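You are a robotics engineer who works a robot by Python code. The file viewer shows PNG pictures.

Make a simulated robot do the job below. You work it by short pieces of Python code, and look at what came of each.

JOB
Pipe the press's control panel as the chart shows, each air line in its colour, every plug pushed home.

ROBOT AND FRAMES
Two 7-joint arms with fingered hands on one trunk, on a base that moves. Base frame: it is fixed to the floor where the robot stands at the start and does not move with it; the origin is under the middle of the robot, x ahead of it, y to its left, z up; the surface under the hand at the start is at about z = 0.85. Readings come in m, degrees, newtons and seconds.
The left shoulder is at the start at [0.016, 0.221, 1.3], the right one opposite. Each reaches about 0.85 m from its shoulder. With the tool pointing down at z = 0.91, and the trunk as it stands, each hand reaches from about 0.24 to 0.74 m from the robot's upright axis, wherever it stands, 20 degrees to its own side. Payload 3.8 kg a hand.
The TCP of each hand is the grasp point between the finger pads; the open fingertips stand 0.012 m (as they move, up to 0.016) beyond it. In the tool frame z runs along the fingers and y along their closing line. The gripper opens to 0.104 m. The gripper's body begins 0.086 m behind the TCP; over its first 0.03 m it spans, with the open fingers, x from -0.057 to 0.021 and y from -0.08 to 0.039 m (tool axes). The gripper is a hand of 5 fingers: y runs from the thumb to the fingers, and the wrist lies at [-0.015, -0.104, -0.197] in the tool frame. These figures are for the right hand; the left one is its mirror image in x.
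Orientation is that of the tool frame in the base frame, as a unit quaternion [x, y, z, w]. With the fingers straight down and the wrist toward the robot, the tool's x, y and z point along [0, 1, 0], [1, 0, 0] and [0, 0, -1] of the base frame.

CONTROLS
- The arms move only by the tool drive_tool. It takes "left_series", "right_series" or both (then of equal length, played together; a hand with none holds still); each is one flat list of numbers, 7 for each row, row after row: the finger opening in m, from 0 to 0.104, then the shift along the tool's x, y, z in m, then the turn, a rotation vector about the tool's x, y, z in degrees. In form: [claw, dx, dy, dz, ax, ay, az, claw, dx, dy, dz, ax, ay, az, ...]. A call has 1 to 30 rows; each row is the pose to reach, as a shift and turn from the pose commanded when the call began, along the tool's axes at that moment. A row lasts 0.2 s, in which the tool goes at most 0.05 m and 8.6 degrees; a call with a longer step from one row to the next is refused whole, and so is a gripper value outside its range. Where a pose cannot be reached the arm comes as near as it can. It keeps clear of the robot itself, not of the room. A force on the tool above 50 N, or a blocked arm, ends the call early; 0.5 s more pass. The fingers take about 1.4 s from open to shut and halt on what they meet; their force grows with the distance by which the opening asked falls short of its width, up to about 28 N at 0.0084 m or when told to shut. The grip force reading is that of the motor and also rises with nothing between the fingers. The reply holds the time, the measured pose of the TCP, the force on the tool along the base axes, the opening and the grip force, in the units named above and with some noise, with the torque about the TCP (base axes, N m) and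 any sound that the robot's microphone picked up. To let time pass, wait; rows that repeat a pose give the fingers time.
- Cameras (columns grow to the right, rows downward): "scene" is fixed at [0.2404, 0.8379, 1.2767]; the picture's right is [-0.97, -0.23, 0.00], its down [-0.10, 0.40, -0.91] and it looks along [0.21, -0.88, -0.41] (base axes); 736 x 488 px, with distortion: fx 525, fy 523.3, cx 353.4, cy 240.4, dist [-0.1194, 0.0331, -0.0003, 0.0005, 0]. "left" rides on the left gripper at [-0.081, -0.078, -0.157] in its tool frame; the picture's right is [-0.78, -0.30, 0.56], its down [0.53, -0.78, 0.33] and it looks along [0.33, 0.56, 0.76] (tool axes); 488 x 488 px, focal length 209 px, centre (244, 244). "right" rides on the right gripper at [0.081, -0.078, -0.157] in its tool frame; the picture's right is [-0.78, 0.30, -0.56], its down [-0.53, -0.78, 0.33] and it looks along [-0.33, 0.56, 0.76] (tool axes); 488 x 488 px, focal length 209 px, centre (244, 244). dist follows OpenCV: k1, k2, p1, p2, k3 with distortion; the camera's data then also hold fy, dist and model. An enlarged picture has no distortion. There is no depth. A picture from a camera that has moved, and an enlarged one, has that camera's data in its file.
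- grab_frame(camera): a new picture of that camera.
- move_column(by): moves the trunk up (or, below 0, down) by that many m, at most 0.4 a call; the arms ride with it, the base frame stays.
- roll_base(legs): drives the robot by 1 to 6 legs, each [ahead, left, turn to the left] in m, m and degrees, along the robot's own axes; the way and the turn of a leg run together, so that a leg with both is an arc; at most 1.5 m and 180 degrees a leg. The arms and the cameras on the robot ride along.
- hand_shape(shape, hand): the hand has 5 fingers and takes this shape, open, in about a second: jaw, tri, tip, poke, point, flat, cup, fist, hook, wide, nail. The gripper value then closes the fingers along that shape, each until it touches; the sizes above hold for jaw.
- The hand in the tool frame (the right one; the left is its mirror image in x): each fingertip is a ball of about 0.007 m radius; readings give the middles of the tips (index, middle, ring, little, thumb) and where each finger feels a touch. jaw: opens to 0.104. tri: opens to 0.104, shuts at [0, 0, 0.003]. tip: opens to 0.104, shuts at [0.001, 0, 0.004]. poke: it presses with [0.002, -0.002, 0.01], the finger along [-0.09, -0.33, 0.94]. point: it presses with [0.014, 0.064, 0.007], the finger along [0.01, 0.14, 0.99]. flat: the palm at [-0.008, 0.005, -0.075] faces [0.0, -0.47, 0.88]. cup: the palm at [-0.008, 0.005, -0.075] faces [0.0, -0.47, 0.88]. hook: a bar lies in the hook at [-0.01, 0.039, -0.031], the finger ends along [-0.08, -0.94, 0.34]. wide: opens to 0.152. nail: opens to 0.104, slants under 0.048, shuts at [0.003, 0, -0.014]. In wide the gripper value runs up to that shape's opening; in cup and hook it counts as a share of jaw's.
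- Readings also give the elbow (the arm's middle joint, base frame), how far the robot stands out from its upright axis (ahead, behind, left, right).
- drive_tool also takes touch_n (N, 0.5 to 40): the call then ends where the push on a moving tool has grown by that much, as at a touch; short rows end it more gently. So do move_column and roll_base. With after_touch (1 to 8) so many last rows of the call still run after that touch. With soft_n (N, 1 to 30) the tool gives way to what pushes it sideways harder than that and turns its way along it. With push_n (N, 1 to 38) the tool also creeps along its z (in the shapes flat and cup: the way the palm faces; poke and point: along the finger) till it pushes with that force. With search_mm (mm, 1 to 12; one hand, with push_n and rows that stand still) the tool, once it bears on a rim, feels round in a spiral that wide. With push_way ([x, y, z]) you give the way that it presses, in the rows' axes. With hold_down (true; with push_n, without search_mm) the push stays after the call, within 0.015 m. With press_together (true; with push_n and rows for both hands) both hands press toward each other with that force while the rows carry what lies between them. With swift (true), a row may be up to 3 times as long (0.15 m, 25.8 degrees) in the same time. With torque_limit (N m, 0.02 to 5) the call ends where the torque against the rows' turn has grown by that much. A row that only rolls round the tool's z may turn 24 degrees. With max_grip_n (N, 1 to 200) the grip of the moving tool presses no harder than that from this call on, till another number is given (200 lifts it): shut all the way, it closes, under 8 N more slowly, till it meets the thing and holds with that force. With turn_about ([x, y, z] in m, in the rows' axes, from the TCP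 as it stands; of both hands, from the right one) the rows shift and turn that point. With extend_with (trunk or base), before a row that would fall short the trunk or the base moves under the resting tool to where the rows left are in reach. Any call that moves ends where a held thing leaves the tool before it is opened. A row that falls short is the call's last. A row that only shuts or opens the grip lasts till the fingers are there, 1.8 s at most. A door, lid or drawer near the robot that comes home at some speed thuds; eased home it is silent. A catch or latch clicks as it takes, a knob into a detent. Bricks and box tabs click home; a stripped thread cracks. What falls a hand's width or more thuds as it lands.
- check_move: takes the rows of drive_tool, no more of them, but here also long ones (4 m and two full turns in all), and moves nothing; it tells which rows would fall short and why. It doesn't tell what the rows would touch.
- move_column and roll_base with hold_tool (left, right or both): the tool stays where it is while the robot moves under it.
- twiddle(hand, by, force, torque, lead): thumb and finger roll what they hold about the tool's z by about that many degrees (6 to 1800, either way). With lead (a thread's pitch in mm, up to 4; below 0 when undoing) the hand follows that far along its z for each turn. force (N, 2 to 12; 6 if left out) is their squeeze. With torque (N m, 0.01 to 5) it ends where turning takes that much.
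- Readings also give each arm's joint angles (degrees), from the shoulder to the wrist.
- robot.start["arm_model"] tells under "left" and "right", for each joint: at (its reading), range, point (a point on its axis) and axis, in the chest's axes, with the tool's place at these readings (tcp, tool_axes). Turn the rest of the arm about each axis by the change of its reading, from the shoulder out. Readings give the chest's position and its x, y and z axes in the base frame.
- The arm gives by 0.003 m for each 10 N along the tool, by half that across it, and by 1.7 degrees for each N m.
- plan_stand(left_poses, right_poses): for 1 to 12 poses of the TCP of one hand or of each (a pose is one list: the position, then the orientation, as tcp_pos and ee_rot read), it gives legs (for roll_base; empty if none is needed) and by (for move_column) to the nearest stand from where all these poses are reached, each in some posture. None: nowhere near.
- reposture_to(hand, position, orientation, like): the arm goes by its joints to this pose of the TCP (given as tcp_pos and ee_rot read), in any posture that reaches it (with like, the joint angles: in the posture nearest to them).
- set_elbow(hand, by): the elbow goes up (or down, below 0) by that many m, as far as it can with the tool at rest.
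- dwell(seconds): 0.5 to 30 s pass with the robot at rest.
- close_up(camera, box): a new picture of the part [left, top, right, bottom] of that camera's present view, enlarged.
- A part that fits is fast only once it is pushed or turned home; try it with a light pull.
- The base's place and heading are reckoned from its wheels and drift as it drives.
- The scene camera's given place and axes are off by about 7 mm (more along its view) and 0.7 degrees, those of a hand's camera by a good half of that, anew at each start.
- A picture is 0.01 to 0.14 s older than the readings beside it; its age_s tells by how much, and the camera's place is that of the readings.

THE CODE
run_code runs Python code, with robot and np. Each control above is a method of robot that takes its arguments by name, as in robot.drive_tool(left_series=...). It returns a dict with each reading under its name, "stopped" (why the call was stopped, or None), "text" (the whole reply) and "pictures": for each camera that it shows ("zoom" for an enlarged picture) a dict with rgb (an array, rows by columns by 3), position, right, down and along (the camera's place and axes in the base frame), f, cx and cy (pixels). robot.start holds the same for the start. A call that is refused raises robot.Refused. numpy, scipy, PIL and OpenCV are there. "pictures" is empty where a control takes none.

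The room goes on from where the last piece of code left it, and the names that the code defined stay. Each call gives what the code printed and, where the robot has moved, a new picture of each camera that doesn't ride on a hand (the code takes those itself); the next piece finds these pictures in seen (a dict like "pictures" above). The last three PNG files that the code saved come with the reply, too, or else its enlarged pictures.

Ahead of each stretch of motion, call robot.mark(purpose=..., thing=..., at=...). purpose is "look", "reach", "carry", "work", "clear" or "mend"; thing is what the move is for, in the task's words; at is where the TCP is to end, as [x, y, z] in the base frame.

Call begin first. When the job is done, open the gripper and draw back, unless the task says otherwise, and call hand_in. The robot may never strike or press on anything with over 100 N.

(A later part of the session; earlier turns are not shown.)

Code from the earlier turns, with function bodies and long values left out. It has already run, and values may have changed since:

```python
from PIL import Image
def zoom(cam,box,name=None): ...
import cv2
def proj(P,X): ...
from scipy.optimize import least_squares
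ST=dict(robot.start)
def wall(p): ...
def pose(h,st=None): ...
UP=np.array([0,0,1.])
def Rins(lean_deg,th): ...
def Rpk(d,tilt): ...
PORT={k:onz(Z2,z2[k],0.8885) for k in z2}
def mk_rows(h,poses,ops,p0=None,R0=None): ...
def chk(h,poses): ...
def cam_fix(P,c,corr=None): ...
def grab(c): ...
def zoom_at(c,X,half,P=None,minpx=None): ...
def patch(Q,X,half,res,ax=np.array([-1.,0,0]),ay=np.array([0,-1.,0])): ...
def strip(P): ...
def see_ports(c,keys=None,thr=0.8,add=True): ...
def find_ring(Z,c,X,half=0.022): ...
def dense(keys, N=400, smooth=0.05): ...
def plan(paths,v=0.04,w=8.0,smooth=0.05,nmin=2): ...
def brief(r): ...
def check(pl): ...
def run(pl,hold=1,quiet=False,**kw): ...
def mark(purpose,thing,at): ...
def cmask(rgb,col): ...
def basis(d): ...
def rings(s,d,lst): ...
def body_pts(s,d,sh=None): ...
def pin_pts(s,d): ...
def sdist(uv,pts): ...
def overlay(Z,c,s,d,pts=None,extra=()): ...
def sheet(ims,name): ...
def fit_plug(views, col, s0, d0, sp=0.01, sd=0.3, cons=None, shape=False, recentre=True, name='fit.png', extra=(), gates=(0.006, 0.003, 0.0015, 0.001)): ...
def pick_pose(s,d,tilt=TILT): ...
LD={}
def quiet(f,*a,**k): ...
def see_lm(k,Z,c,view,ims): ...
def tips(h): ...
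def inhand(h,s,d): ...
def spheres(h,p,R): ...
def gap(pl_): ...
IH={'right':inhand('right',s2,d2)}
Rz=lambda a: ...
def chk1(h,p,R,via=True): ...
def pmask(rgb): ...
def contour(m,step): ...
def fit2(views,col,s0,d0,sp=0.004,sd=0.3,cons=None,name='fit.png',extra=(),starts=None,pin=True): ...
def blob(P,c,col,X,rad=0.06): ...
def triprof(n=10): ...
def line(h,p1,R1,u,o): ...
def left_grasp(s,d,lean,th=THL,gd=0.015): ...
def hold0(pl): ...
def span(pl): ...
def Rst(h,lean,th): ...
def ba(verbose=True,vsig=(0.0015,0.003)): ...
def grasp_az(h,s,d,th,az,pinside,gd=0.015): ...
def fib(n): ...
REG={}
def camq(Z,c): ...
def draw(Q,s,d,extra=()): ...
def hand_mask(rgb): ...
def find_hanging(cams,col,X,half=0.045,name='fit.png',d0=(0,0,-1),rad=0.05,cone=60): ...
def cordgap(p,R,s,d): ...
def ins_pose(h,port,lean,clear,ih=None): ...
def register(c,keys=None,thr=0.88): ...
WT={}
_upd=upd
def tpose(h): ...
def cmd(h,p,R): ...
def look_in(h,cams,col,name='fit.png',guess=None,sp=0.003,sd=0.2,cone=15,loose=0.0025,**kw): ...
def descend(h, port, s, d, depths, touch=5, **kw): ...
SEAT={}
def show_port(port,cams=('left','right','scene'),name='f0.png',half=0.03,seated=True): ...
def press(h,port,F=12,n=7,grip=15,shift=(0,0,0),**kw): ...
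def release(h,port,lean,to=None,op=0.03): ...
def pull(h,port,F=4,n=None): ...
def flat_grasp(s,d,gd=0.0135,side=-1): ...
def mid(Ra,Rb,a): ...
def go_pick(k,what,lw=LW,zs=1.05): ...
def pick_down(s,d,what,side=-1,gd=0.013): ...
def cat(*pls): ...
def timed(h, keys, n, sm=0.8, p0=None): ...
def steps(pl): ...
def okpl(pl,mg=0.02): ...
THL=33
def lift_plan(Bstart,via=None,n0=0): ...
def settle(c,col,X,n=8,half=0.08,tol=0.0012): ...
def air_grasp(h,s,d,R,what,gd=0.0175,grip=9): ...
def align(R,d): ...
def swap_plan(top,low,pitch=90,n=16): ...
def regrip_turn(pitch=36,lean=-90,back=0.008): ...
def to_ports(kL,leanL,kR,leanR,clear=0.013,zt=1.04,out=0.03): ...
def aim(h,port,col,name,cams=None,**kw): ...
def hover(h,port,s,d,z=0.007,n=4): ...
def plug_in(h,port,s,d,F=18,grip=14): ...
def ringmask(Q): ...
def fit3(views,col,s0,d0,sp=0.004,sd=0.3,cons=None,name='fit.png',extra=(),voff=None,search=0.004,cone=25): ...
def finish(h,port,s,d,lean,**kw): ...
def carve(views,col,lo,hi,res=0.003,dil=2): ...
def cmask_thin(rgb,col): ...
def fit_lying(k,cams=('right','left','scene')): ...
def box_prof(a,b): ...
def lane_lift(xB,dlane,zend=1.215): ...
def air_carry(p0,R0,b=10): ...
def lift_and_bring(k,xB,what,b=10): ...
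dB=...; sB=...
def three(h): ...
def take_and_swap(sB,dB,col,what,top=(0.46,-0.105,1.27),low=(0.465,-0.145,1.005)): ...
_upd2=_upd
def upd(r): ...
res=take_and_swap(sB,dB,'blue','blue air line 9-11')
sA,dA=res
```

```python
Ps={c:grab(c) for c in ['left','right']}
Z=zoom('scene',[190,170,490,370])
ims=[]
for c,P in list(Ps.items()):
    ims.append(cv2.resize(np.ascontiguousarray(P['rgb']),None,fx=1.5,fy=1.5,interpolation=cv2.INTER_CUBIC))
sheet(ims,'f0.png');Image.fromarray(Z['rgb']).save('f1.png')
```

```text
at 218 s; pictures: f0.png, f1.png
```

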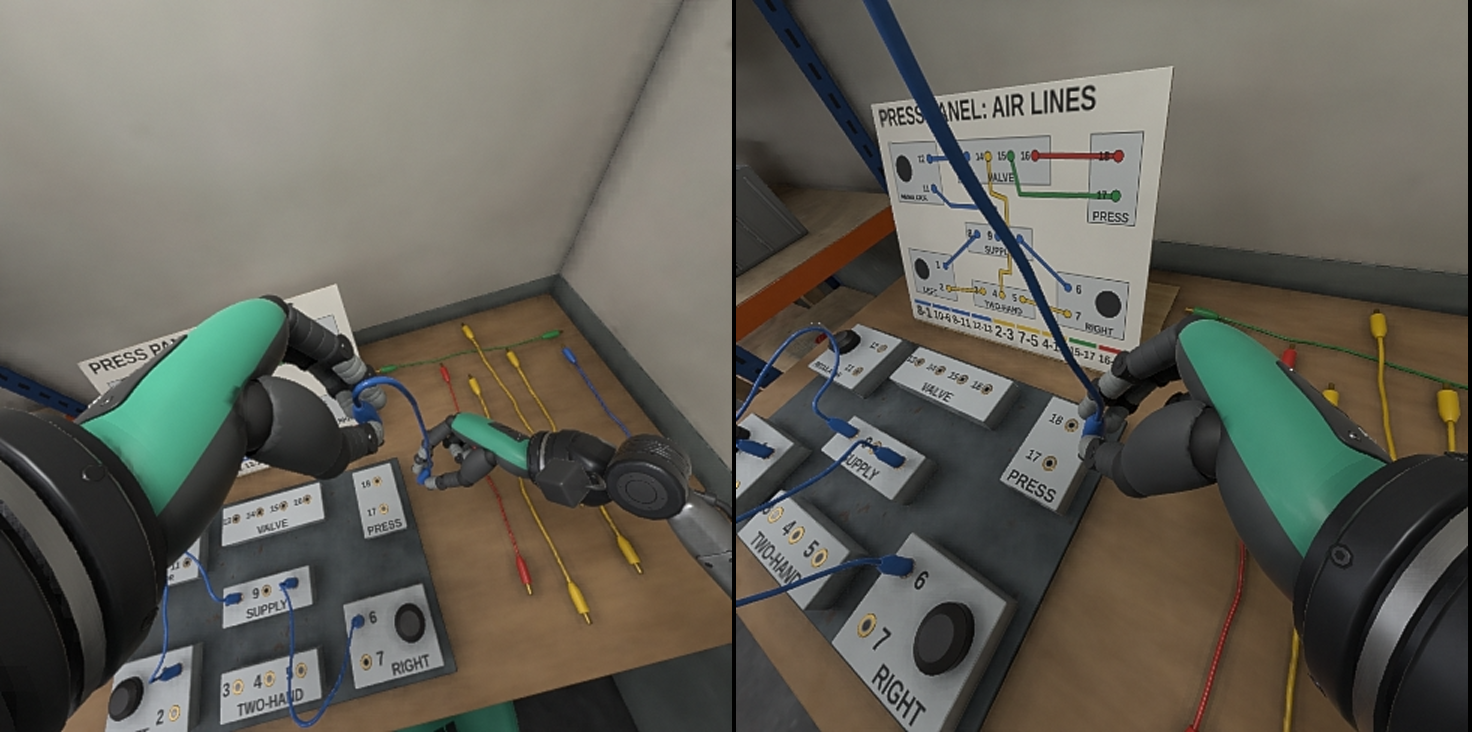

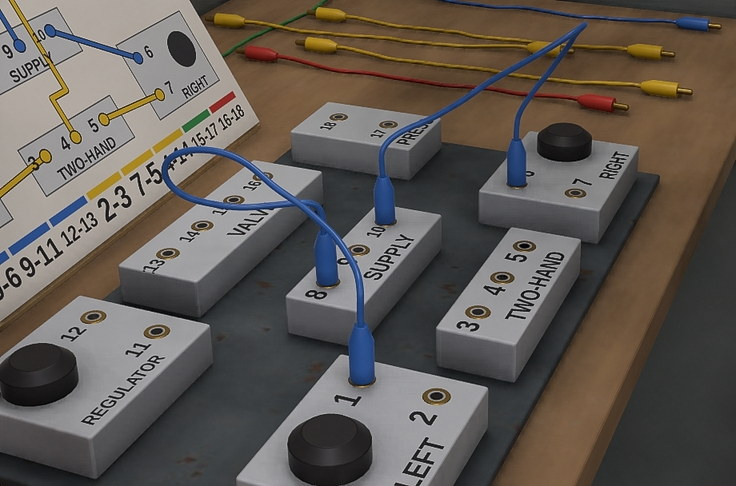

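```python
from scipy.interpolate import CubicSpline
from scipy import ndimage as ndi
LOOP={}
def loop_curve(a,b,C,n=60):
    K=np.vstack([PORT[a]+[0,0,0.034],PORT[a]+[0,0,0.044],C,PORT[b]+[0,0,0.044],PORT[b]+[0,0,0.034]])
    t=np.r_[0,np.cumsum(np.sqrt(np.linalg.norm(np.diff(K,axis=0),axis=1)+1e-9))];return CubicSpline(t/t[-1],K)(np.linspace(0,1,n))
def fit_loop(a,b,apex,col,V,name='f0.png',L=None):
    A,B=PORT[a]+[0,0,0.05],PORT[b]+[0,0,0.05];apex=np.array(apex);w=(B-A)
    C0=np.array([A+(apex-A)*0.3+[0,0,0.01]-w*0.05,A+(apex-A)*0.7-w*0.15,apex,B+(apex-B)*0.7+w*0.15,B+(apex-B)*0.3+[0,0,0.01]+w*0.05])
    D=[(Q,ndi.distance_transform_edt(cmask_thin(Q['rgb'],col)==0)) for Q in V]
    def res(x,sc):
        C=x.reshape(-1,3);X=loop_curve(a,b,C);r=[]
        for Q,dt in D:
            uv=np.array([proj(Q,p) for p in X])-0.5 if 0 else proj(Q,X)-0.5;H,W=dt.shape;ins=(uv[:,0]>0)&(uv[:,0]<W-1)&(uv[:,1]>0)&(uv[:,1]<H-1)
            e=ndi.map_coordinates(dt,[uv[:,1],uv[:,0]],order=1,mode='nearest')*((X-Q['position'])@Q['along'])/Q['f']*ins
            r.append(np.sqrt(np.log1p((e/sc)**2))*sc/0.003)
        ln=np.linalg.norm(np.diff(X,axis=0),axis=1).sum()
        return np.r_[np.concatenate(r),(C-C0).ravel()/0.05,0 if L is None else (ln-L)/0.003]
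    x=C0.ravel()
    for sc in(0.03,0.01,0.004): o=least_squares(res,x,args=(sc,),x_scale=0.01,diff_step=1e-3);x=o.x
    X=loop_curve(a,b,x.reshape(-1,3));ims=[]
    for Q in V:
        im=np.ascontiguousarray(Q['rgb']).copy()
        for uv in proj(Q,X): cv2.circle(im,(int(uv[0]),int(uv[1])),1,(255,255,255),-1)
        ims.append(im)
    sheet(ims,name);LOOP[(a,b)]=X;print((a,b),'len %.3f'%np.linalg.norm(np.diff(X,axis=0),axis=1).sum(),'cost %.1f'%o.cost,x.reshape(-1,3).round(3).tolist());return X
V=[camq(zoom_at('scene',[0.45,0.2,0.94],0.11),'scene'),camq(zoom_at('right',[0.46,0.22,0.94],0.09),'right'),camq(zoom_at('left',[0.43,0.22,0.94],0.12),'left')]
X=fit_loop(1,8,(0.525,0.24,0.98),'blue',V)
V=[camq(zoom_at('scene',[0.37,0.06,0.97],0.11),'scene'),camq(zoom_at('left',[0.36,0.06,0.96],0.12),'left')]
X=fit_loop(10,6,(0.309,0.067,1.023),'blue',V,name='f1.png')
```

```text
(1, 8) len 0.297 cost 30.8 [[0.448, 0.237, 0.967], [0.458, 0.24, 0.965], [0.469, 0.233, 0.982], [0.523, 0.199, 0.979], [0.456, 0.184, 0.941]]
(10, 6) len 0.311 cost 0.6 [[0.428, 0.087, 0.944], [0.364, 0.078, 0.985], [0.314, 0.073, 1.023], [0.313, 0.042, 1.01], [0.34, 0.023, 0.967]]
at 218 s; pictures: f0.png, f1.png
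```

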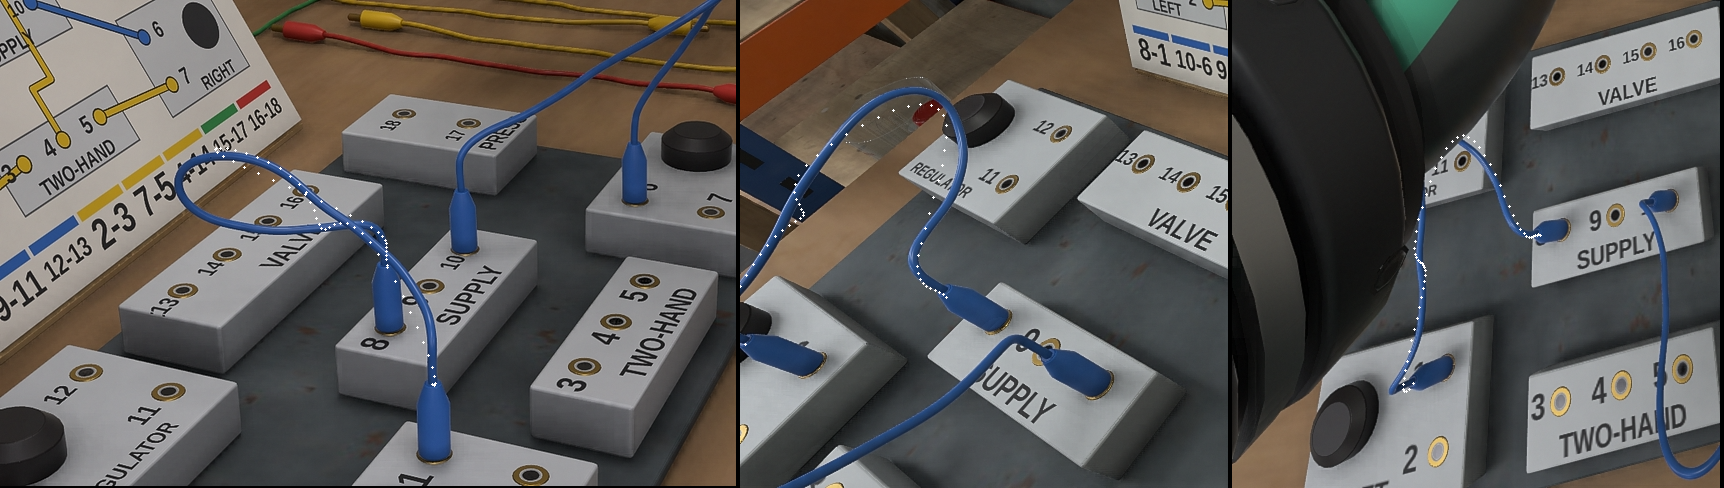

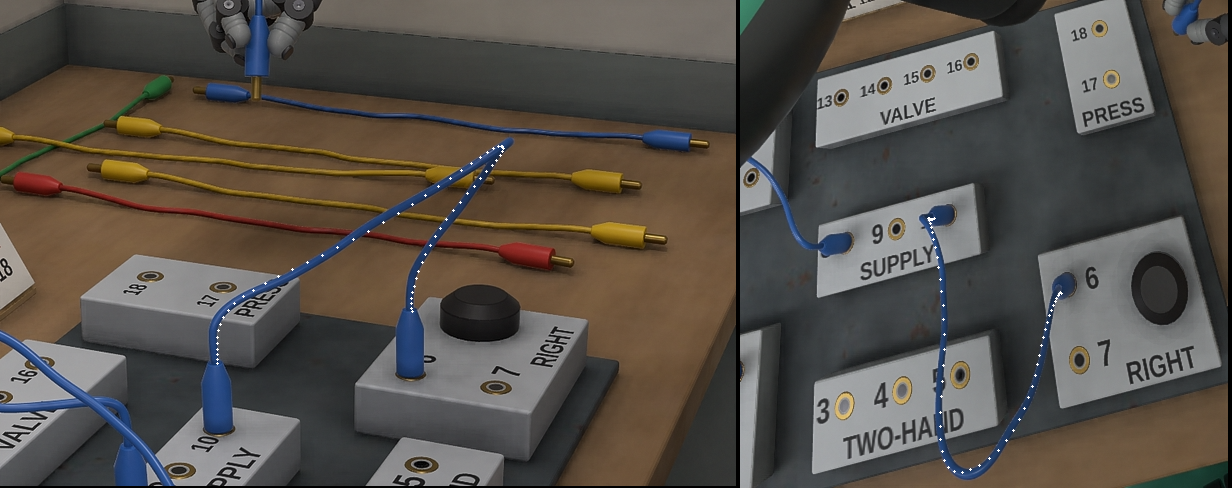

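```python
DONE={1,8,10,6}
def obst():
    O=[X for X in LOOP.values()];return np.vstack(O)
def clr(h,p,R):
    S,r=spheres(h,p,R);O=obst();D=np.linalg.norm(S[:,None]-O[None],axis=2)-r[:,None]-0.002;k=np.unravel_index(D.argmin(),D.shape)
    return round(float(D.min()),3),int(k[0]),O[k[1]].round(3).tolist()
def clr_pl(pl):
    return {h:min((clr(h,*q)+(i,) for i,q in enumerate(ps))) for h,(ps,os) in pl.items()}
for ln in(45,55,62,70,80,90): print('L',ln,clr('left',*ins_pose('left',11,ln,-0.014)))
for ln in(-45,-55,-62,-68,-75,-85): print('R',ln,clr('right',*ins_pose('right',9,ln,-0.014)))
pl=to_ports(11,62,9,-65,zt=1.05);print(okpl(pl),clr_pl(pl))
print(np.array([np.r_[a[0],b[0]] for a,b in zip(pl['left'][0],pl['right'][0])]).round(3))
```

```text
L 45 (0.058, 3, [0.517, 0.207, 0.984])
L 55 (0.061, 3, [0.517, 0.207, 0.984])
L 62 (0.062, 5, [0.461, 0.239, 0.97])
L 70 (0.055, 5, [0.461, 0.239, 0.97])
L 80 (0.046, 5, [0.46, 0.24, 0.967])
L 90 (0.037, 5, [0.46, 0.24, 0.967])
R -45 (0.003, 6, [0.433, 0.094, 0.926])
R -55 (-0.002, 5, [0.418, 0.084, 0.953])
R -62 (-0.006, 5, [0.412, 0.082, 0.956])
R -68 (-0.008, 5, [0.412, 0.082, 0.956])
R -75 (-0.008, 5, [0.407, 0.081, 0.96])
R -85 (-0.008, 2, [0.412, 0.082, 0.956])
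span [0.259 0.259 0.154]
gap (0.115, 0, 10, 8) steps {'right': (np.float64(0.027), np.float64(2.9)), 'left': (np.float64(0.034), np.float64(2.2))}
19 rows: every row is in reach
True {'right': (0.017, 5, [0.4, 0.08, 0.963], 18), 'left': (0.048, 10, [0.501, 0.217, 0.987], 16)}
[[ 0.462 -0.091  1.264  0.466 -0.146  1.011]
 [ 0.467 -0.062  1.257  0.465 -0.134  1.016]
 [ 0.472 -0.03   1.248  0.464 -0.12   1.021]
 [ 0.478  0.002  1.239  0.463 -0.106  1.026]
 [ 0.484  0.034  1.231  0.461 -0.092  1.031]
 [ 0.489  0.066  1.221  0.46  -0.076  1.035]
 [ 0.495  0.097  1.208  0.458 -0.057  1.039]
 [ 0.5    0.126  1.192  0.456 -0.033  1.041]
 [ 0.505  0.154  1.174  0.453 -0.007  1.043]
 [ 0.51   0.182  1.155  0.451  0.019  1.044]
 [ 0.515  0.209  1.136  0.448  0.046  1.046]
 [ 0.519  0.236  1.117  0.446  0.073  1.047]
 [ 0.524  0.262  1.095  0.443  0.099  1.045]
 [ 0.528  0.279  1.067  0.441  0.119  1.035]
 [ 0.529  0.28   1.033  0.441  0.128  1.013]
 [ 0.529  0.275  1.     0.44   0.131  0.987]
 [ 0.529  0.268  0.967  0.44   0.133  0.961]
 [ 0.529  0.263  0.943  0.44   0.135  0.943]
 [ 0.529  0.261  0.931  0.44   0.136  0.933]]
at 218 s; pictures: scene
```

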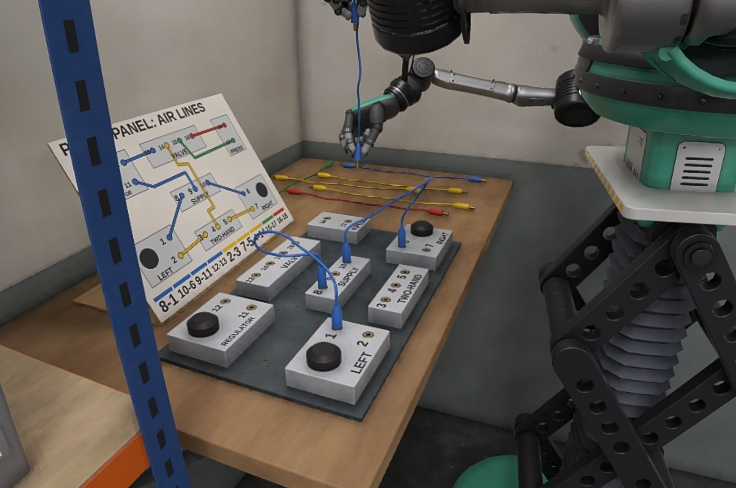

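```python
pl=to_ports(11,62,9,-63,zt=1.05)
if okpl(pl):
    mark('carry','blue air line 9-11',pl['right'][0][-1][0]);r=run(pl,hold=2)
    register('left');register('right')
    sL,dL=aim('left',11,'blue','f0.png',cone=20)
    sR,dR=aim('right',9,'blue','f1.png',cone=20)
```

```text
span [0.259 0.259 0.153]
gap (0.115, 0, 10, 8) steps {'right': (np.float64(0.027), np.float64(3.0)), 'left': (np.float64(0.034), np.float64(2.2))}
19 rows: every row is in reach
t 222.5 stopped: None
  left [0.5298, 0.2638, 0.9339] F [0.2, -0.7, 0.2] T [-0.01, -0.05, 0.04] open 0.0071 9.0 q [38.3, 44.1, -45.3, 82.7, 84.1, -49.7, -6.6] elb [0.1692, 0.5158, 1.1347]
  right [0.4411, 0.1373, 0.9312] F [0.2, -1.1, -0.4] T [-0.04, -0.02, -0.02] open 0.005 9.1 q [23.8, 24.3, -40.6, 99.8, 49.3, -56.4, 21.0] elb [0.1442, -0.2172, 1.0558]
  extra {'left_mean force': [-0.08, 0.05, -0.34], 'left_touch': [[-0.005, 0.0059, 0.0033], [0.0059, 0.007, 0.0045], None, None, [-0.0005, -0.0046, 0.0031]], 'right_mean force': [-0.1, -0.21, -0.34], 'right_touch': [[0.0068, 0.0067, 0.0033], [-0.0048, 0.006, 0.008], None, None, [0.0003, -0.0062, 0.004]], "left joints allow a turn about the tool's z of": [60.0, -150.0], "right joints allow a turn about the tool's z of": [170.0, -120.0]}
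left ports [13, 14, 15, 16] max err mm 0.08 tcp true-read mm [0.5 0.6 0.8]
right ports [2, 3, 4, 5, 11] max err mm 0.03 tcp true-read mm [ 1.1 -2.6  0. ]
plug [0.5309 0.257  0.9145] [-0.107 -0.187 -0.977] [('lb', 28), ('rb', 39), ('rp', 11), ('sb', 41), ('sp', 2)] offs [ 0.  -0.   0.1  0.  -0.1 -0.1]
  in hand left [0.0028 0.0029 0.0212] [ 0.213 -0.056  0.976] angle 12.3 touch along/radial [(np.float64(-19.3), np.float64(4.3)), (np.float64(-15.9), np.float64(7.3)), (np.float64(-17.9), np.float64(8.5))]
  tip-port mm [-0.9 -4.9 16. ] tilt 12.4
plug [0.4407 0.1384 0.9076] [-0.083  0.077 -0.994] [('rb', 29), ('lb', 38), ('lp', 2), ('sb', 40), ('sp', 11)] offs [ 0.   0.   0.   0.  -0.1  0. ]
  in hand right [-0.0082 -0.0001  0.0225] [-0.398 -0.057  0.916] angle -23.5 touch along/radial [(np.float64(-23.9), np.float64(8.2)), (np.float64(-15.0), np.float64(5.8)), (np.float64(-20.0), np.float64(7.3))]
  tip-port mm [-1.1  2.   8.9] tilt 6.5
at 223 s; pictures: scene, f0.png, f1.png
```

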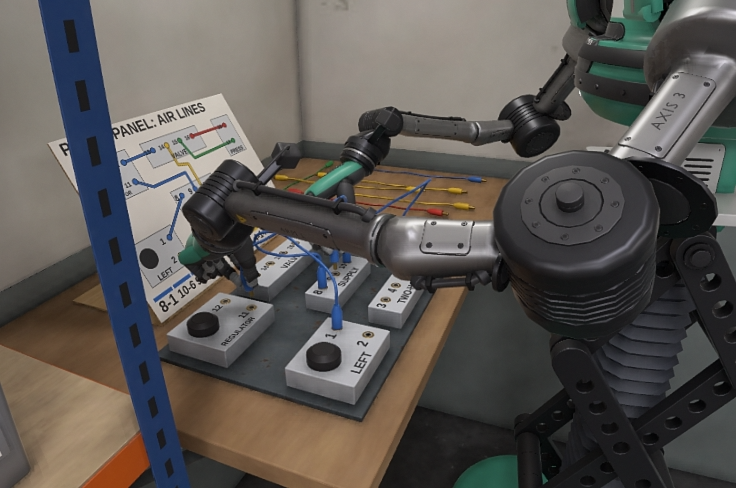

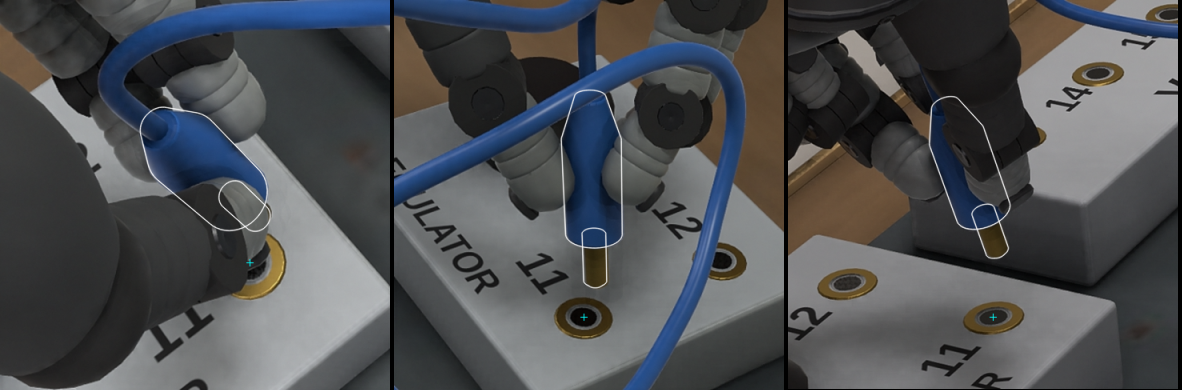

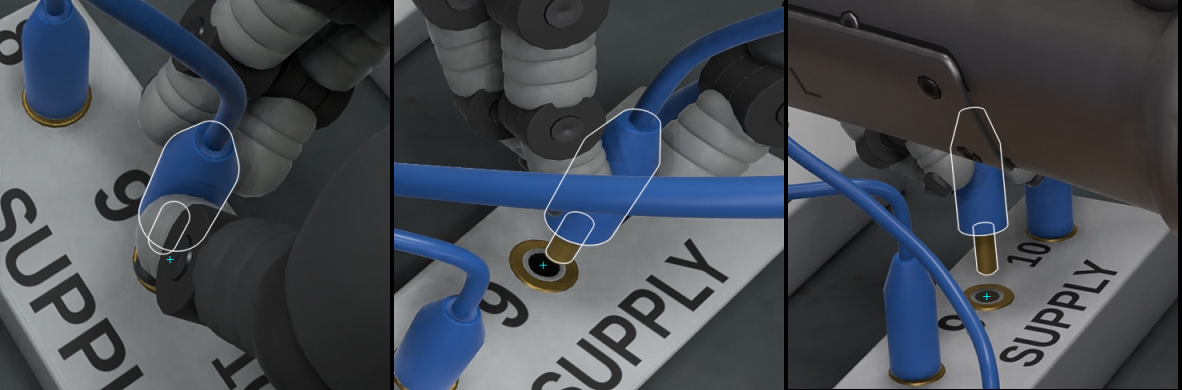

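```python
pl={'left':hover('left',11,sL,dL,0.007),'right':hover('right',9,sR,dR,0.007)}
if okpl(pl):
    mark('carry','blue air line 9-11',pl['left'][0][-1][0]);r=run(pl,hold=1)
    register('left');register('right')
    sL,dL=aim('left',11,'blue','f0.png',cone=12)
    sR,dR=aim('right',9,'blue','f1.png',cone=12)
```

```text
gap (0.114, 1, 10, 7) steps {'left': (np.float64(0.003), np.float64(4.7)), 'right': (np.float64(0.001), np.float64(2.4))}
4 rows: every row is in reach
t 223.7 stopped: None
  left [0.5271, 0.2613, 0.9255] F [0.7, 0.6, 0.6] T [-0.02, 0.04, 0.05] open 0.0071 8.8 q [38.4, 46.2, -49.7, 91.0, 66.1, -46.7, 4.0] elb [0.1654, 0.5253, 1.1388]
  right [0.4371, 0.1375, 0.9316] F [-0.5, 0.7, -0.4] T [-0.01, -0.01, -0.01] open 0.005 9.0 q [23.2, 24.6, -42.5, 103.4, 41.0, -57.2, 23.9] elb [0.1382, -0.2155, 1.0532]
  extra {'left_touch': [[-0.0052, 0.0058, 0.003], [0.006, 0.0069, 0.005], None, None, [-0.0006, -0.0053, 0.0033]], 'right_touch': [[0.006, 0.0061, 0.0037], [-0.0049, 0.0056, 0.0081], None, None, [0.0006, -0.006, 0.0029]], "left joints allow a turn about the tool's z of": [90.0, -160.0], "right joints allow a turn about the tool's z of": [90.0, -170.0]}
left ports [9, 13, 14, 15, 16] max err mm 0.07 tcp true-read mm [ 1.3 -1.   0.1]
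right ports [2, 3, 4, 5] max err mm 0.03 tcp true-read mm [-0.3 -2.3  0.3]
plug [0.5304 0.2588 0.9052] [ 0.021 -0.012 -1.   ] [('lb', 31), ('rb', 43), ('rp', 0), ('sb', 39), ('sp', 9)] offs [ 0.   0.  -0.  -0.2 -0.  -0. ]
  in hand left [0.004  0.0013 0.02  ] [ 0.211 -0.034  0.977] angle 12.2 touch along/radial [(np.float64(-18.7), np.float64(6.6)), (np.float64(-14.5), np.float64(7.3)), (np.float64(-17.1), np.float64(7.2))]
  tip-port mm [ 0.4 -0.7  6.4] tilt 1.4
plug [0.4385 0.1371 0.9067] [-0.007  0.001 -1.   ] [('rb', 29), ('lb', 44), ('lp', 2), ('sb', 62), ('sp', 8)] offs [-0.   0.  -0.1 -0.1 -0.2 -0. ]
  in hand right [-0.0094  0.0011  0.0235] [-0.397 -0.056  0.916] angle -23.5 touch along/radial [(np.float64(-24.5), np.float64(7.2)), (np.float64(-16.1), np.float64(4.1)), (np.float64(-22.4), np.float64(8.5))]
  tip-port mm [-2.3 -0.4  7.8] tilt 0.4
at 224 s; pictures: scene, f0.png, f1.png
```

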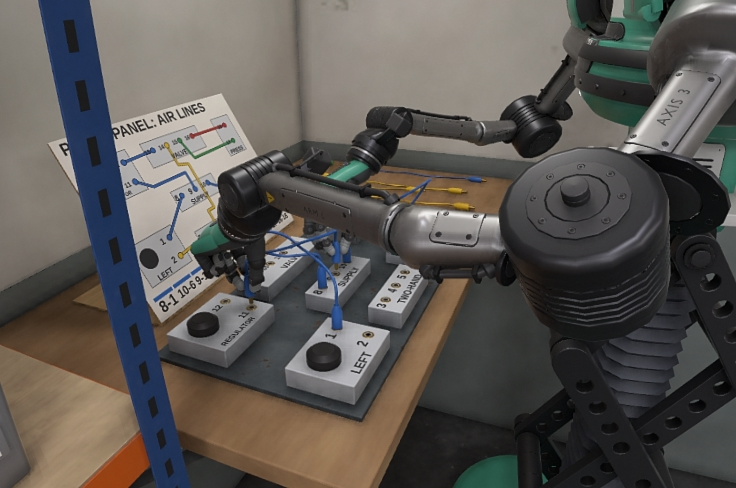

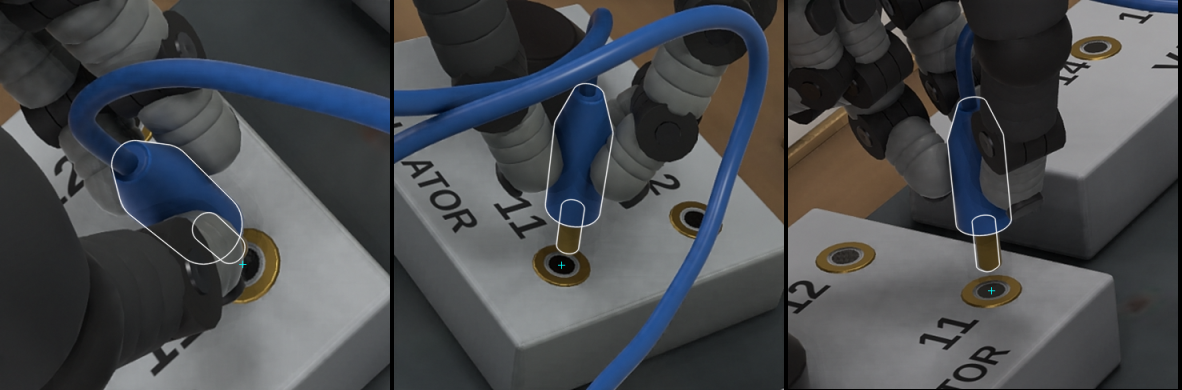

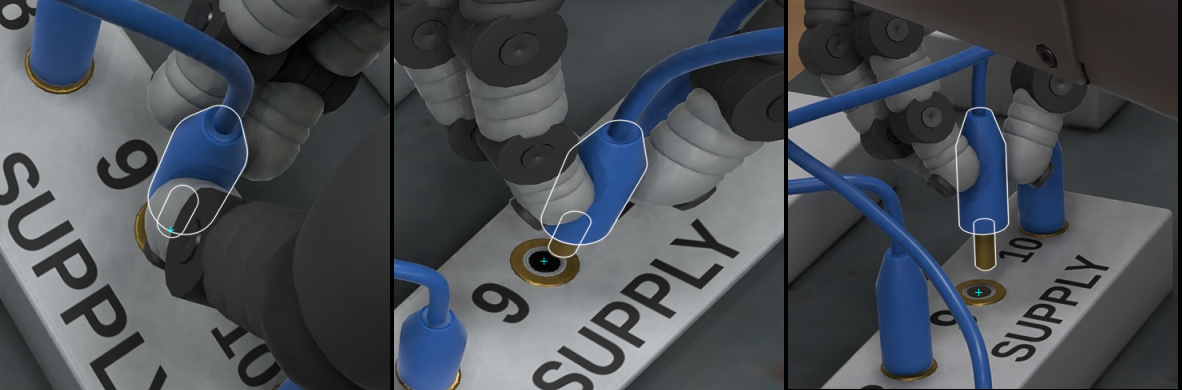

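```python
ok=finish('left',11,sL,dL,62)
if ok:
    DONE.add(11);register('left');register('right')
    sR,dR=aim('right',9,'blue','f1.png',cone=12)
```

```text
above seat mm 9.7
   F [0.7, 0.0, 4.4] stop False
   above seat mm -0.3
   F [-1.1, 0.8, 15.7] None [[-0.0049, 0.0063, 0.0013], [0.0057, 0.0074, 0.0077], None, None, [-0.0007, -0.0038, 0.0022]] 0.0088
NOT DONE 11
at 228 s; pictures: scene
```

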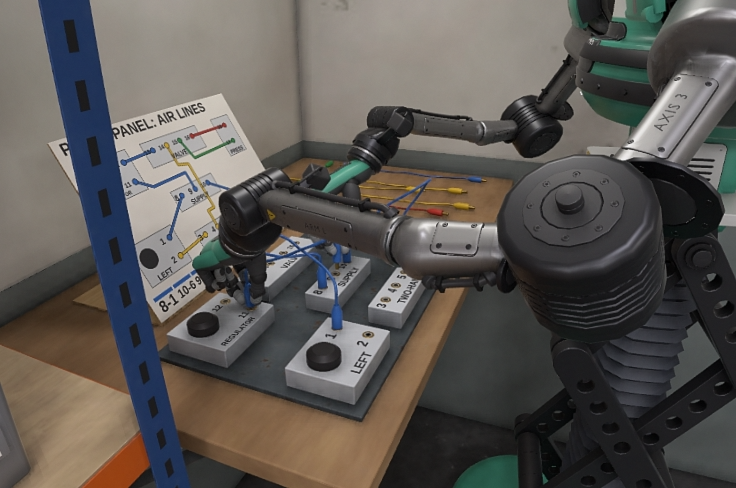

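```python
register('left');register('right');show_port(11,name='f0.png');sL,dL=aim('left',11,'blue','f1.png',cone=12);print(ST['left_force'],ST['left_tcp_pos'],ST['left_touch'])
```

```text
left ports [14, 15, 16] max err mm 0.03 tcp true-read mm [-0.6 -1.4 -0.4]
right ports [2, 3, 4, 5] max err mm 0.02 tcp true-read mm [ 1.5 -3.2  0.8]
plug [0.5302 0.2596 0.889 ] [-0.055  0.024 -0.998] [('lb', 29), ('rb', 34), ('sb', 46), ('sp', 0)] offs [ 0.   0.   0.2 -0.2 -0.2 -0.1]
  in hand left [0.0041 0.0038 0.0152] [ 0.205 -0.108  0.973] angle 11.9 touch along/radial [(np.float64(-15.7), np.float64(6.0)), (np.float64(-7.4), np.float64(4.2)), (np.float64(-12.9), np.float64(9.2))]
  tip-port mm [-0.8  0.6 -9.8] tilt 3.5
[-1.1, 0.8, 15.7] [0.5265, 0.2624, 0.9049] [[-0.0049, 0.0063, 0.0013], [0.0057, 0.0074, 0.0077], None, None, [-0.0007, -0.0038, 0.0022]]
at 228 s; pictures: f0.png, f1.png
```

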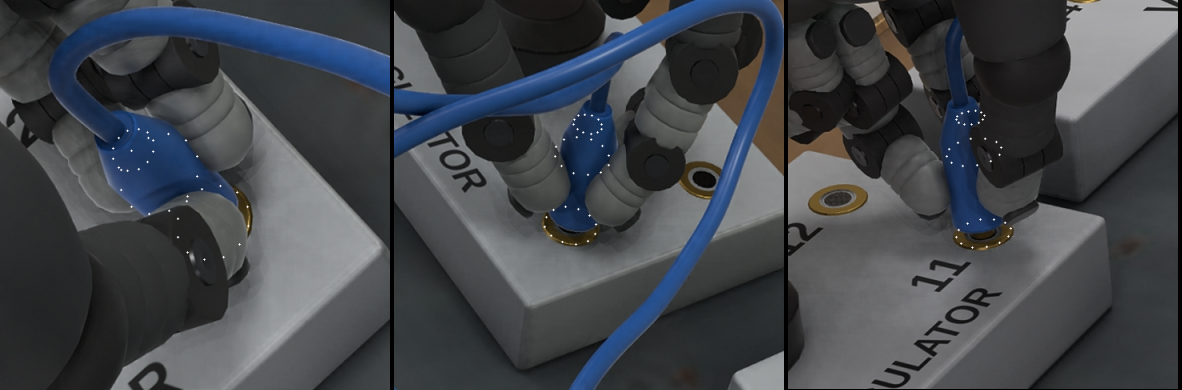

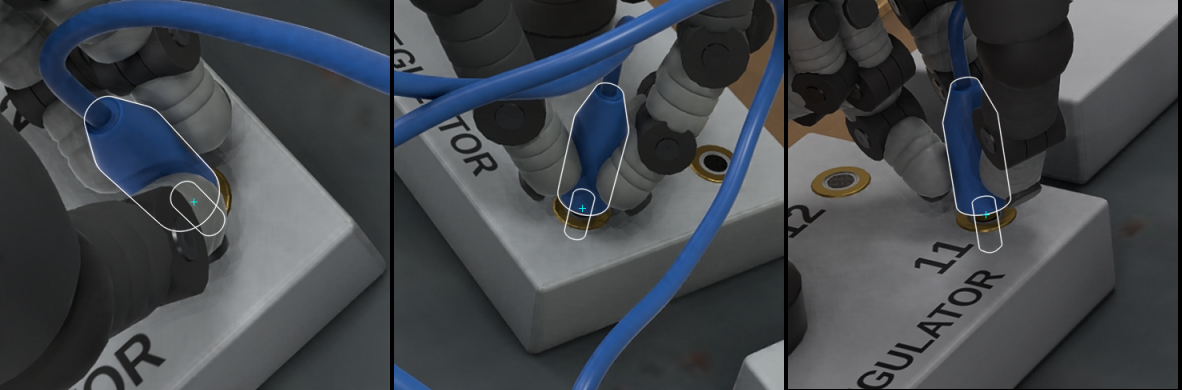

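```python
print(pose('left')[0],tpose('left')[0],SEAT,ST['left_fingertips'] if 'left_fingertips' in ST else list(ST))
```

```text
[0.5265 0.2624 0.9049] [0.5259 0.261  0.9045] {'left': np.float64(0.9051531198996854), 'right': np.float64(0.9070007599843827)} [[-0.0094, 0.0073, 0.0025], [0.0102, 0.0108, 0.0029], [0.0256, -0.0043, -0.0654], [0.037, -0.0057, -0.0703], [-0.0012, -0.0086, 0.0023]]
at 228 s; pictures: none, as the robot has not moved
```

```python
def regrip_up(h,port,s,along=0.023,grip=16):
    p,R=pose(h);pt,Rt=tpose(h);f=ST[h+'_force'][2]*0.0003;b=Rt.T@np.array([0,0,-1.])
    a=np.array([0,0.001,0.0])+b*along;tgt=np.r_[PORT[port][:2],s[2]]-Rt@a;dv=tgt-pt;print('shift mm',(dv*1e3).round(1))
    q=p+[0,0,f];ps=[(q,R),(q,R),(q+dv*0.5,R),(q+dv,R),(q+dv,R),(q+dv,R)]
    mark('mend','plug in port %d (grip higher)'%port,p+dv)
    r=run({h:(ps,[0,0.02,0.02,0.02,0,0])},hold=0,max_grip_n=grip);p2,R2=pose(h);SEAT[h]=p2[2]-(s[2]-PORT[port][2]);IH[h]=(a,b);return r
r=regrip_up('left',11,sL)
register('left');register('right');sL,dL=aim('left',11,'blue','f1.png',cone=12)
```

```text
shift mm [ 3.5 -1.3  7.4]
t 231.1 stopped: None
  left [0.5286, 0.2602, 0.9066] F [-3.2, 0.7, -1.0] T [0.0, -0.01, -0.05] open 0.0048 16.1 q [38.4, 44.0, -50.5, 87.5, 65.8, -46.8, 2.5] elb [0.1655, 0.5144, 1.1311]
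  right [0.4368, 0.1374, 0.9306] F [0.7, -1.3, -0.8] T [0.01, 0.0, -0.01] open 0.005 6.4 q [23.2, 24.6, -42.5, 103.4, 41.1, -57.2, 23.9] elb [0.1382, -0.2155, 1.0532]
  extra {'left_mean force': [-2.54, 0.21, 0.12], 'left_touch': [[-0.0049, 0.0022, 0.0019], [0.0063, 0.0051, 0.0039], None, None, [-0.0003, -0.0059, 0.0025]], 'right_mean force': [0.39, -0.13, 0.04], 'right_touch': [[0.0057, 0.0061, 0.0028], [-0.0049, 0.0068, 0.0059], None, None, [0.0005, -0.0056, 0.0025]], "left joints allow a turn about the tool's z of": [80.0, -150.0]}
left ports [14, 15, 16] max err mm 0.03 tcp true-read mm [-0.1 -1.3 -0.2]
right ports [2, 3, 4, 5] max err mm 0.03 tcp true-read mm [ 0.2 -2.   0.9]
plug [0.5306 0.2596 0.889 ] [-0.047  0.005 -0.999] [('lb', 25), ('rb', 34), ('sb', 46), ('sp', 0)] offs [-0.   0.   0.2 -0.2 -0.  -0. ]
  in hand left [0.0053 0.0009 0.0167] [ 0.192 -0.076  0.978] angle 11.1 touch along/radial [(np.float64(-16.6), np.float64(7.1)), (np.float64(-12.7), np.float64(4.7)), (np.float64(-14.5), np.float64(8.4))]
  tip-port mm [-0.4  0.4 -9.8] tilt 2.7
at 231 s; pictures: scene, f1.png
```

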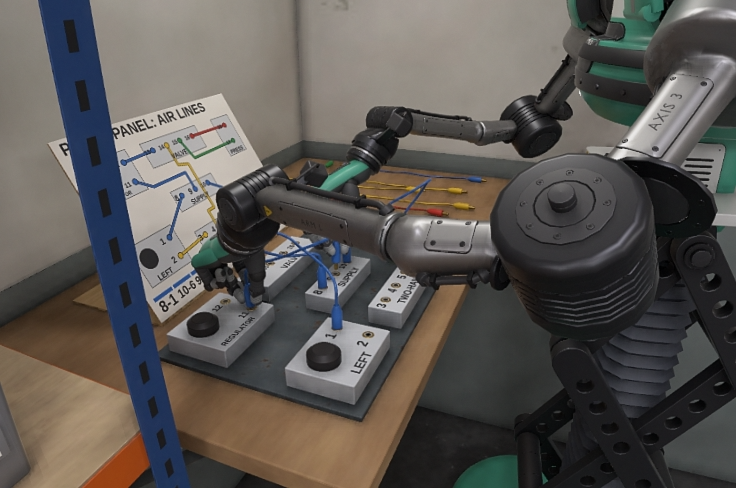

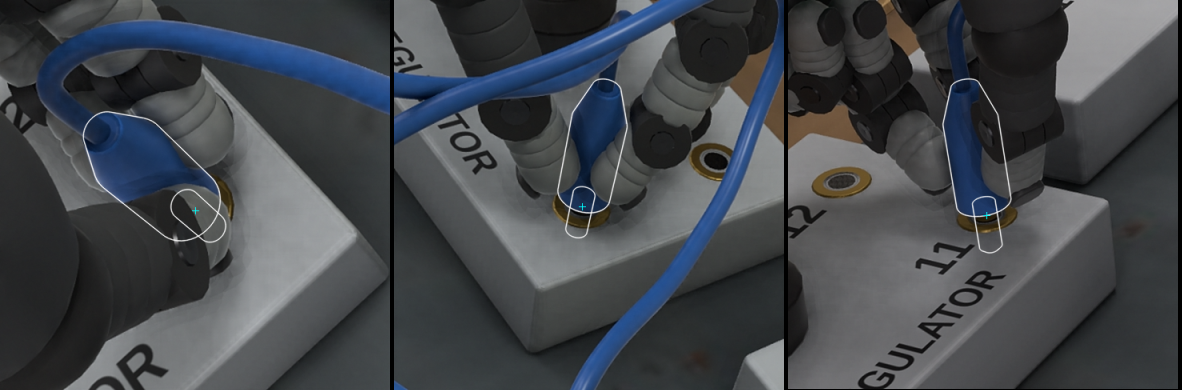

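```python
r=press('left',11,F=20,n=9,grip=18,shift=(-0.0013,0,0));print(r.get('heard'))
register('left');register('right');show_port(11,name='f0.png')
```

```text
t 233.0 stopped: None
  left [0.5299, 0.2605, 0.9001] F [-4.6, 1.6, 18.7] T [0.01, 0.02, -0.04] open 0.0049 18.2 q [37.9, 43.3, -50.5, 86.1, 65.9, -45.2, 1.2] elb [0.1674, 0.5125, 1.1279]
  right [0.4352, 0.137, 0.9318] F [0.7, -0.1, -0.6] T [-0.01, 0.0, 0.01] open 0.0058 6.4 q [23.3, 24.6, -42.5, 103.3, 41.1, -57.2, 23.9] elb [0.1394, -0.2199, 1.0548]
  extra {'left_mean force': [-4.89, 1.13, 15.92], 'left_touch': [[-0.0044, 0.003, 0.0027], [0.0059, 0.0064, 0.0053], None, None, [-0.0008, -0.0064, 0.0024]], 'right_mean force': [-0.21, -0.04, 0.02], 'right_touch': [[0.0042, 0.0057, 0.0028], [-0.0059, 0.0055, 0.0058], None, None, [-0.0004, -0.0055, 0.0027]], "left joints allow a turn about the tool's z of": [70.0, -150.0], 'heard': 'snap'}
   above seat mm -2.4
snap
left ports [14, 15, 16] max err mm 0.05 tcp true-read mm [ 0.5 -0.2 -1. ]
right ports [2, 3, 4, 5] max err mm 0.02 tcp true-read mm [ 0.5 -2.4 -0.3]
at 233 s; pictures: scene, f0.png
```

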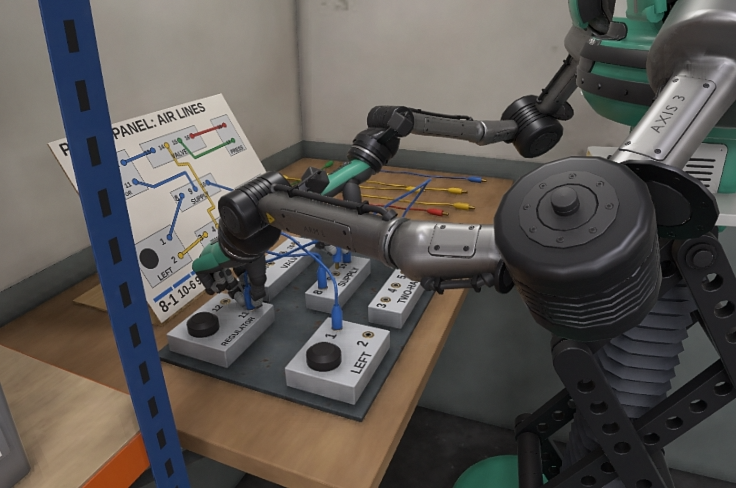

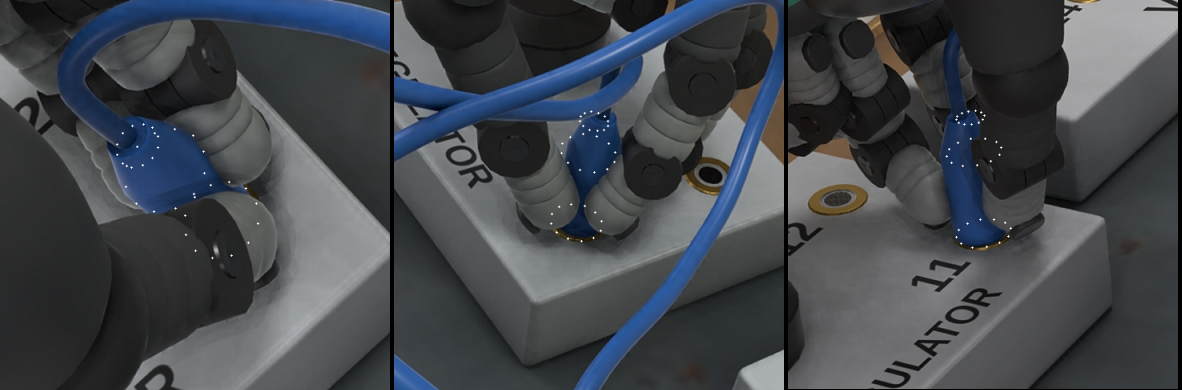

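```python
r=pull('left',11)
if r['left_force'][2]<-1.5:
    release('left',11,62);DONE.add(11)
    register('left');register('right');show_port(11,name='f0.png')
    sR,dR=aim('right',9,'blue','f1.png',cone=12)
```

```text
pull: F [-3.1, 0.7, -4.1] rose mm 5.2 stopped None None
left ports [12, 14, 15, 16] max err mm 0.03 tcp true-read mm [ 0.4  0.4 -0.4]
right ports [2, 3, 4, 5] max err mm 0.02 tcp true-read mm [ 0.4 -3.1 -0.2]
plug [0.4394 0.1376 0.9068] [-0.     0.046 -0.999] [('rb', 29), ('lb', 48), ('lp', 3), ('sb', 60), ('sp', 12)] offs [-0.  -0.  -0.2 -0.1 -0.  -0.1]
  in hand right [-0.0067  0.0022  0.0228] [-0.364 -0.026  0.931] angle -21.3 touch along/radial [(np.float64(-22.8), np.float64(4.8)), (np.float64(-16.9), np.float64(6.5)), (np.float64(-20.3), np.float64(8.5))]
  tip-port mm [-1.3  0.8  8. ] tilt 2.6
at 237 s; pictures: scene, f0.png, f1.png
```

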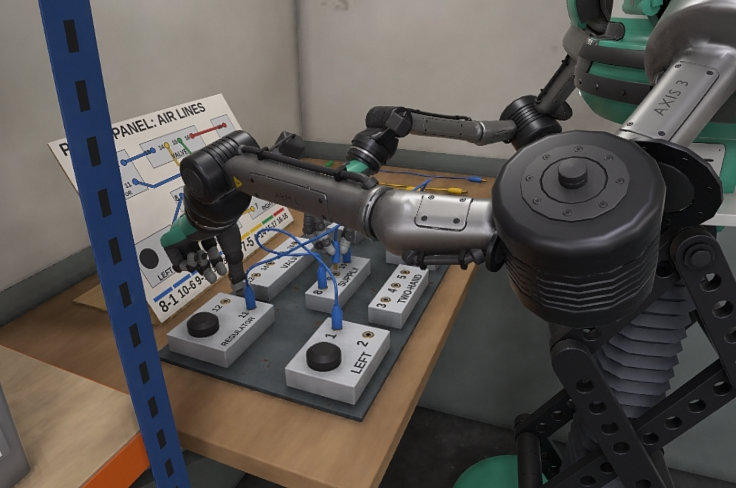

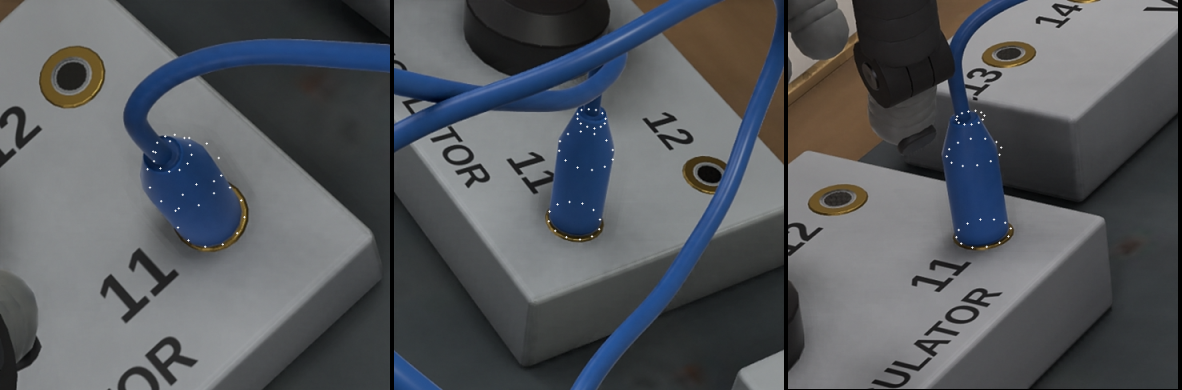

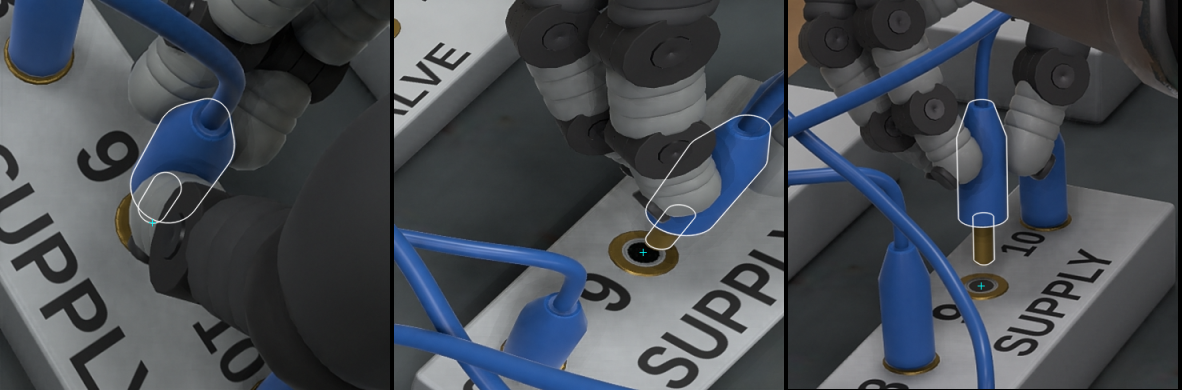

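```python
def release(h,port,lean,to=None,op=0.03,lat=0.035):
    p,R=pose(h);l=np.array([np.cos(np.radians(lean)),np.sin(np.radians(lean)),0]);f=ST[h+'_force'][2]*0.0004
    p=p+[0,0,f];ps=[(p,R)]*2+[(p+l*a*lat/0.035+UP*b,R) for a,b in[(0.002,0.002),(0.012,0.009),(0.025,0.021),(0.033,0.034),(0.035,0.042)]]
    mark('clear','plug in port %d'%port,ps[-1][0]);return run({h:(ps,[op]*len(ps))},hold=0,quiet=True)
def finish(h,port,s,d,lean,lat=0.035,**kw):
    ok=plug_in(h,port,s,d,**kw)
    if ok:
        r=pull(h,port);ok=r[h+'_force'][2]<-1.5
        if ok: release(h,port,lean,lat=lat);DONE.add(port)
    print('DONE' if ok else 'NOT DONE',port);return ok
ok=finish('right',9,sR,dR,-48,lat=0.022,F=20,grip=17)
register('left');register('right');show_port(9,name='f0.png')
```

```text
above seat mm 8.2
   F [0.8, -0.1, 5.5] stop False
   above seat mm -2.6
   F [-4.1, -4.1, 18.7] snap [[0.0067, 0.0051, 0.0025], [-0.0067, 0.0053, 0.0095], None, None, [0.0005, -0.0064, 0.0039]] 0.0043
pull: F [-1.7, -2.3, -3.7] rose mm 2.3 stopped None None
DONE 9
left ports [12, 14, 15] max err mm 0.02 tcp true-read mm [ 0.2  0.4 -0.5]
right ports [2, 3, 4, 5, 17] max err mm 0.03 tcp true-read mm [ 1.1 -1.9 -0.4]
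at 244 s; pictures: scene, f0.png
```

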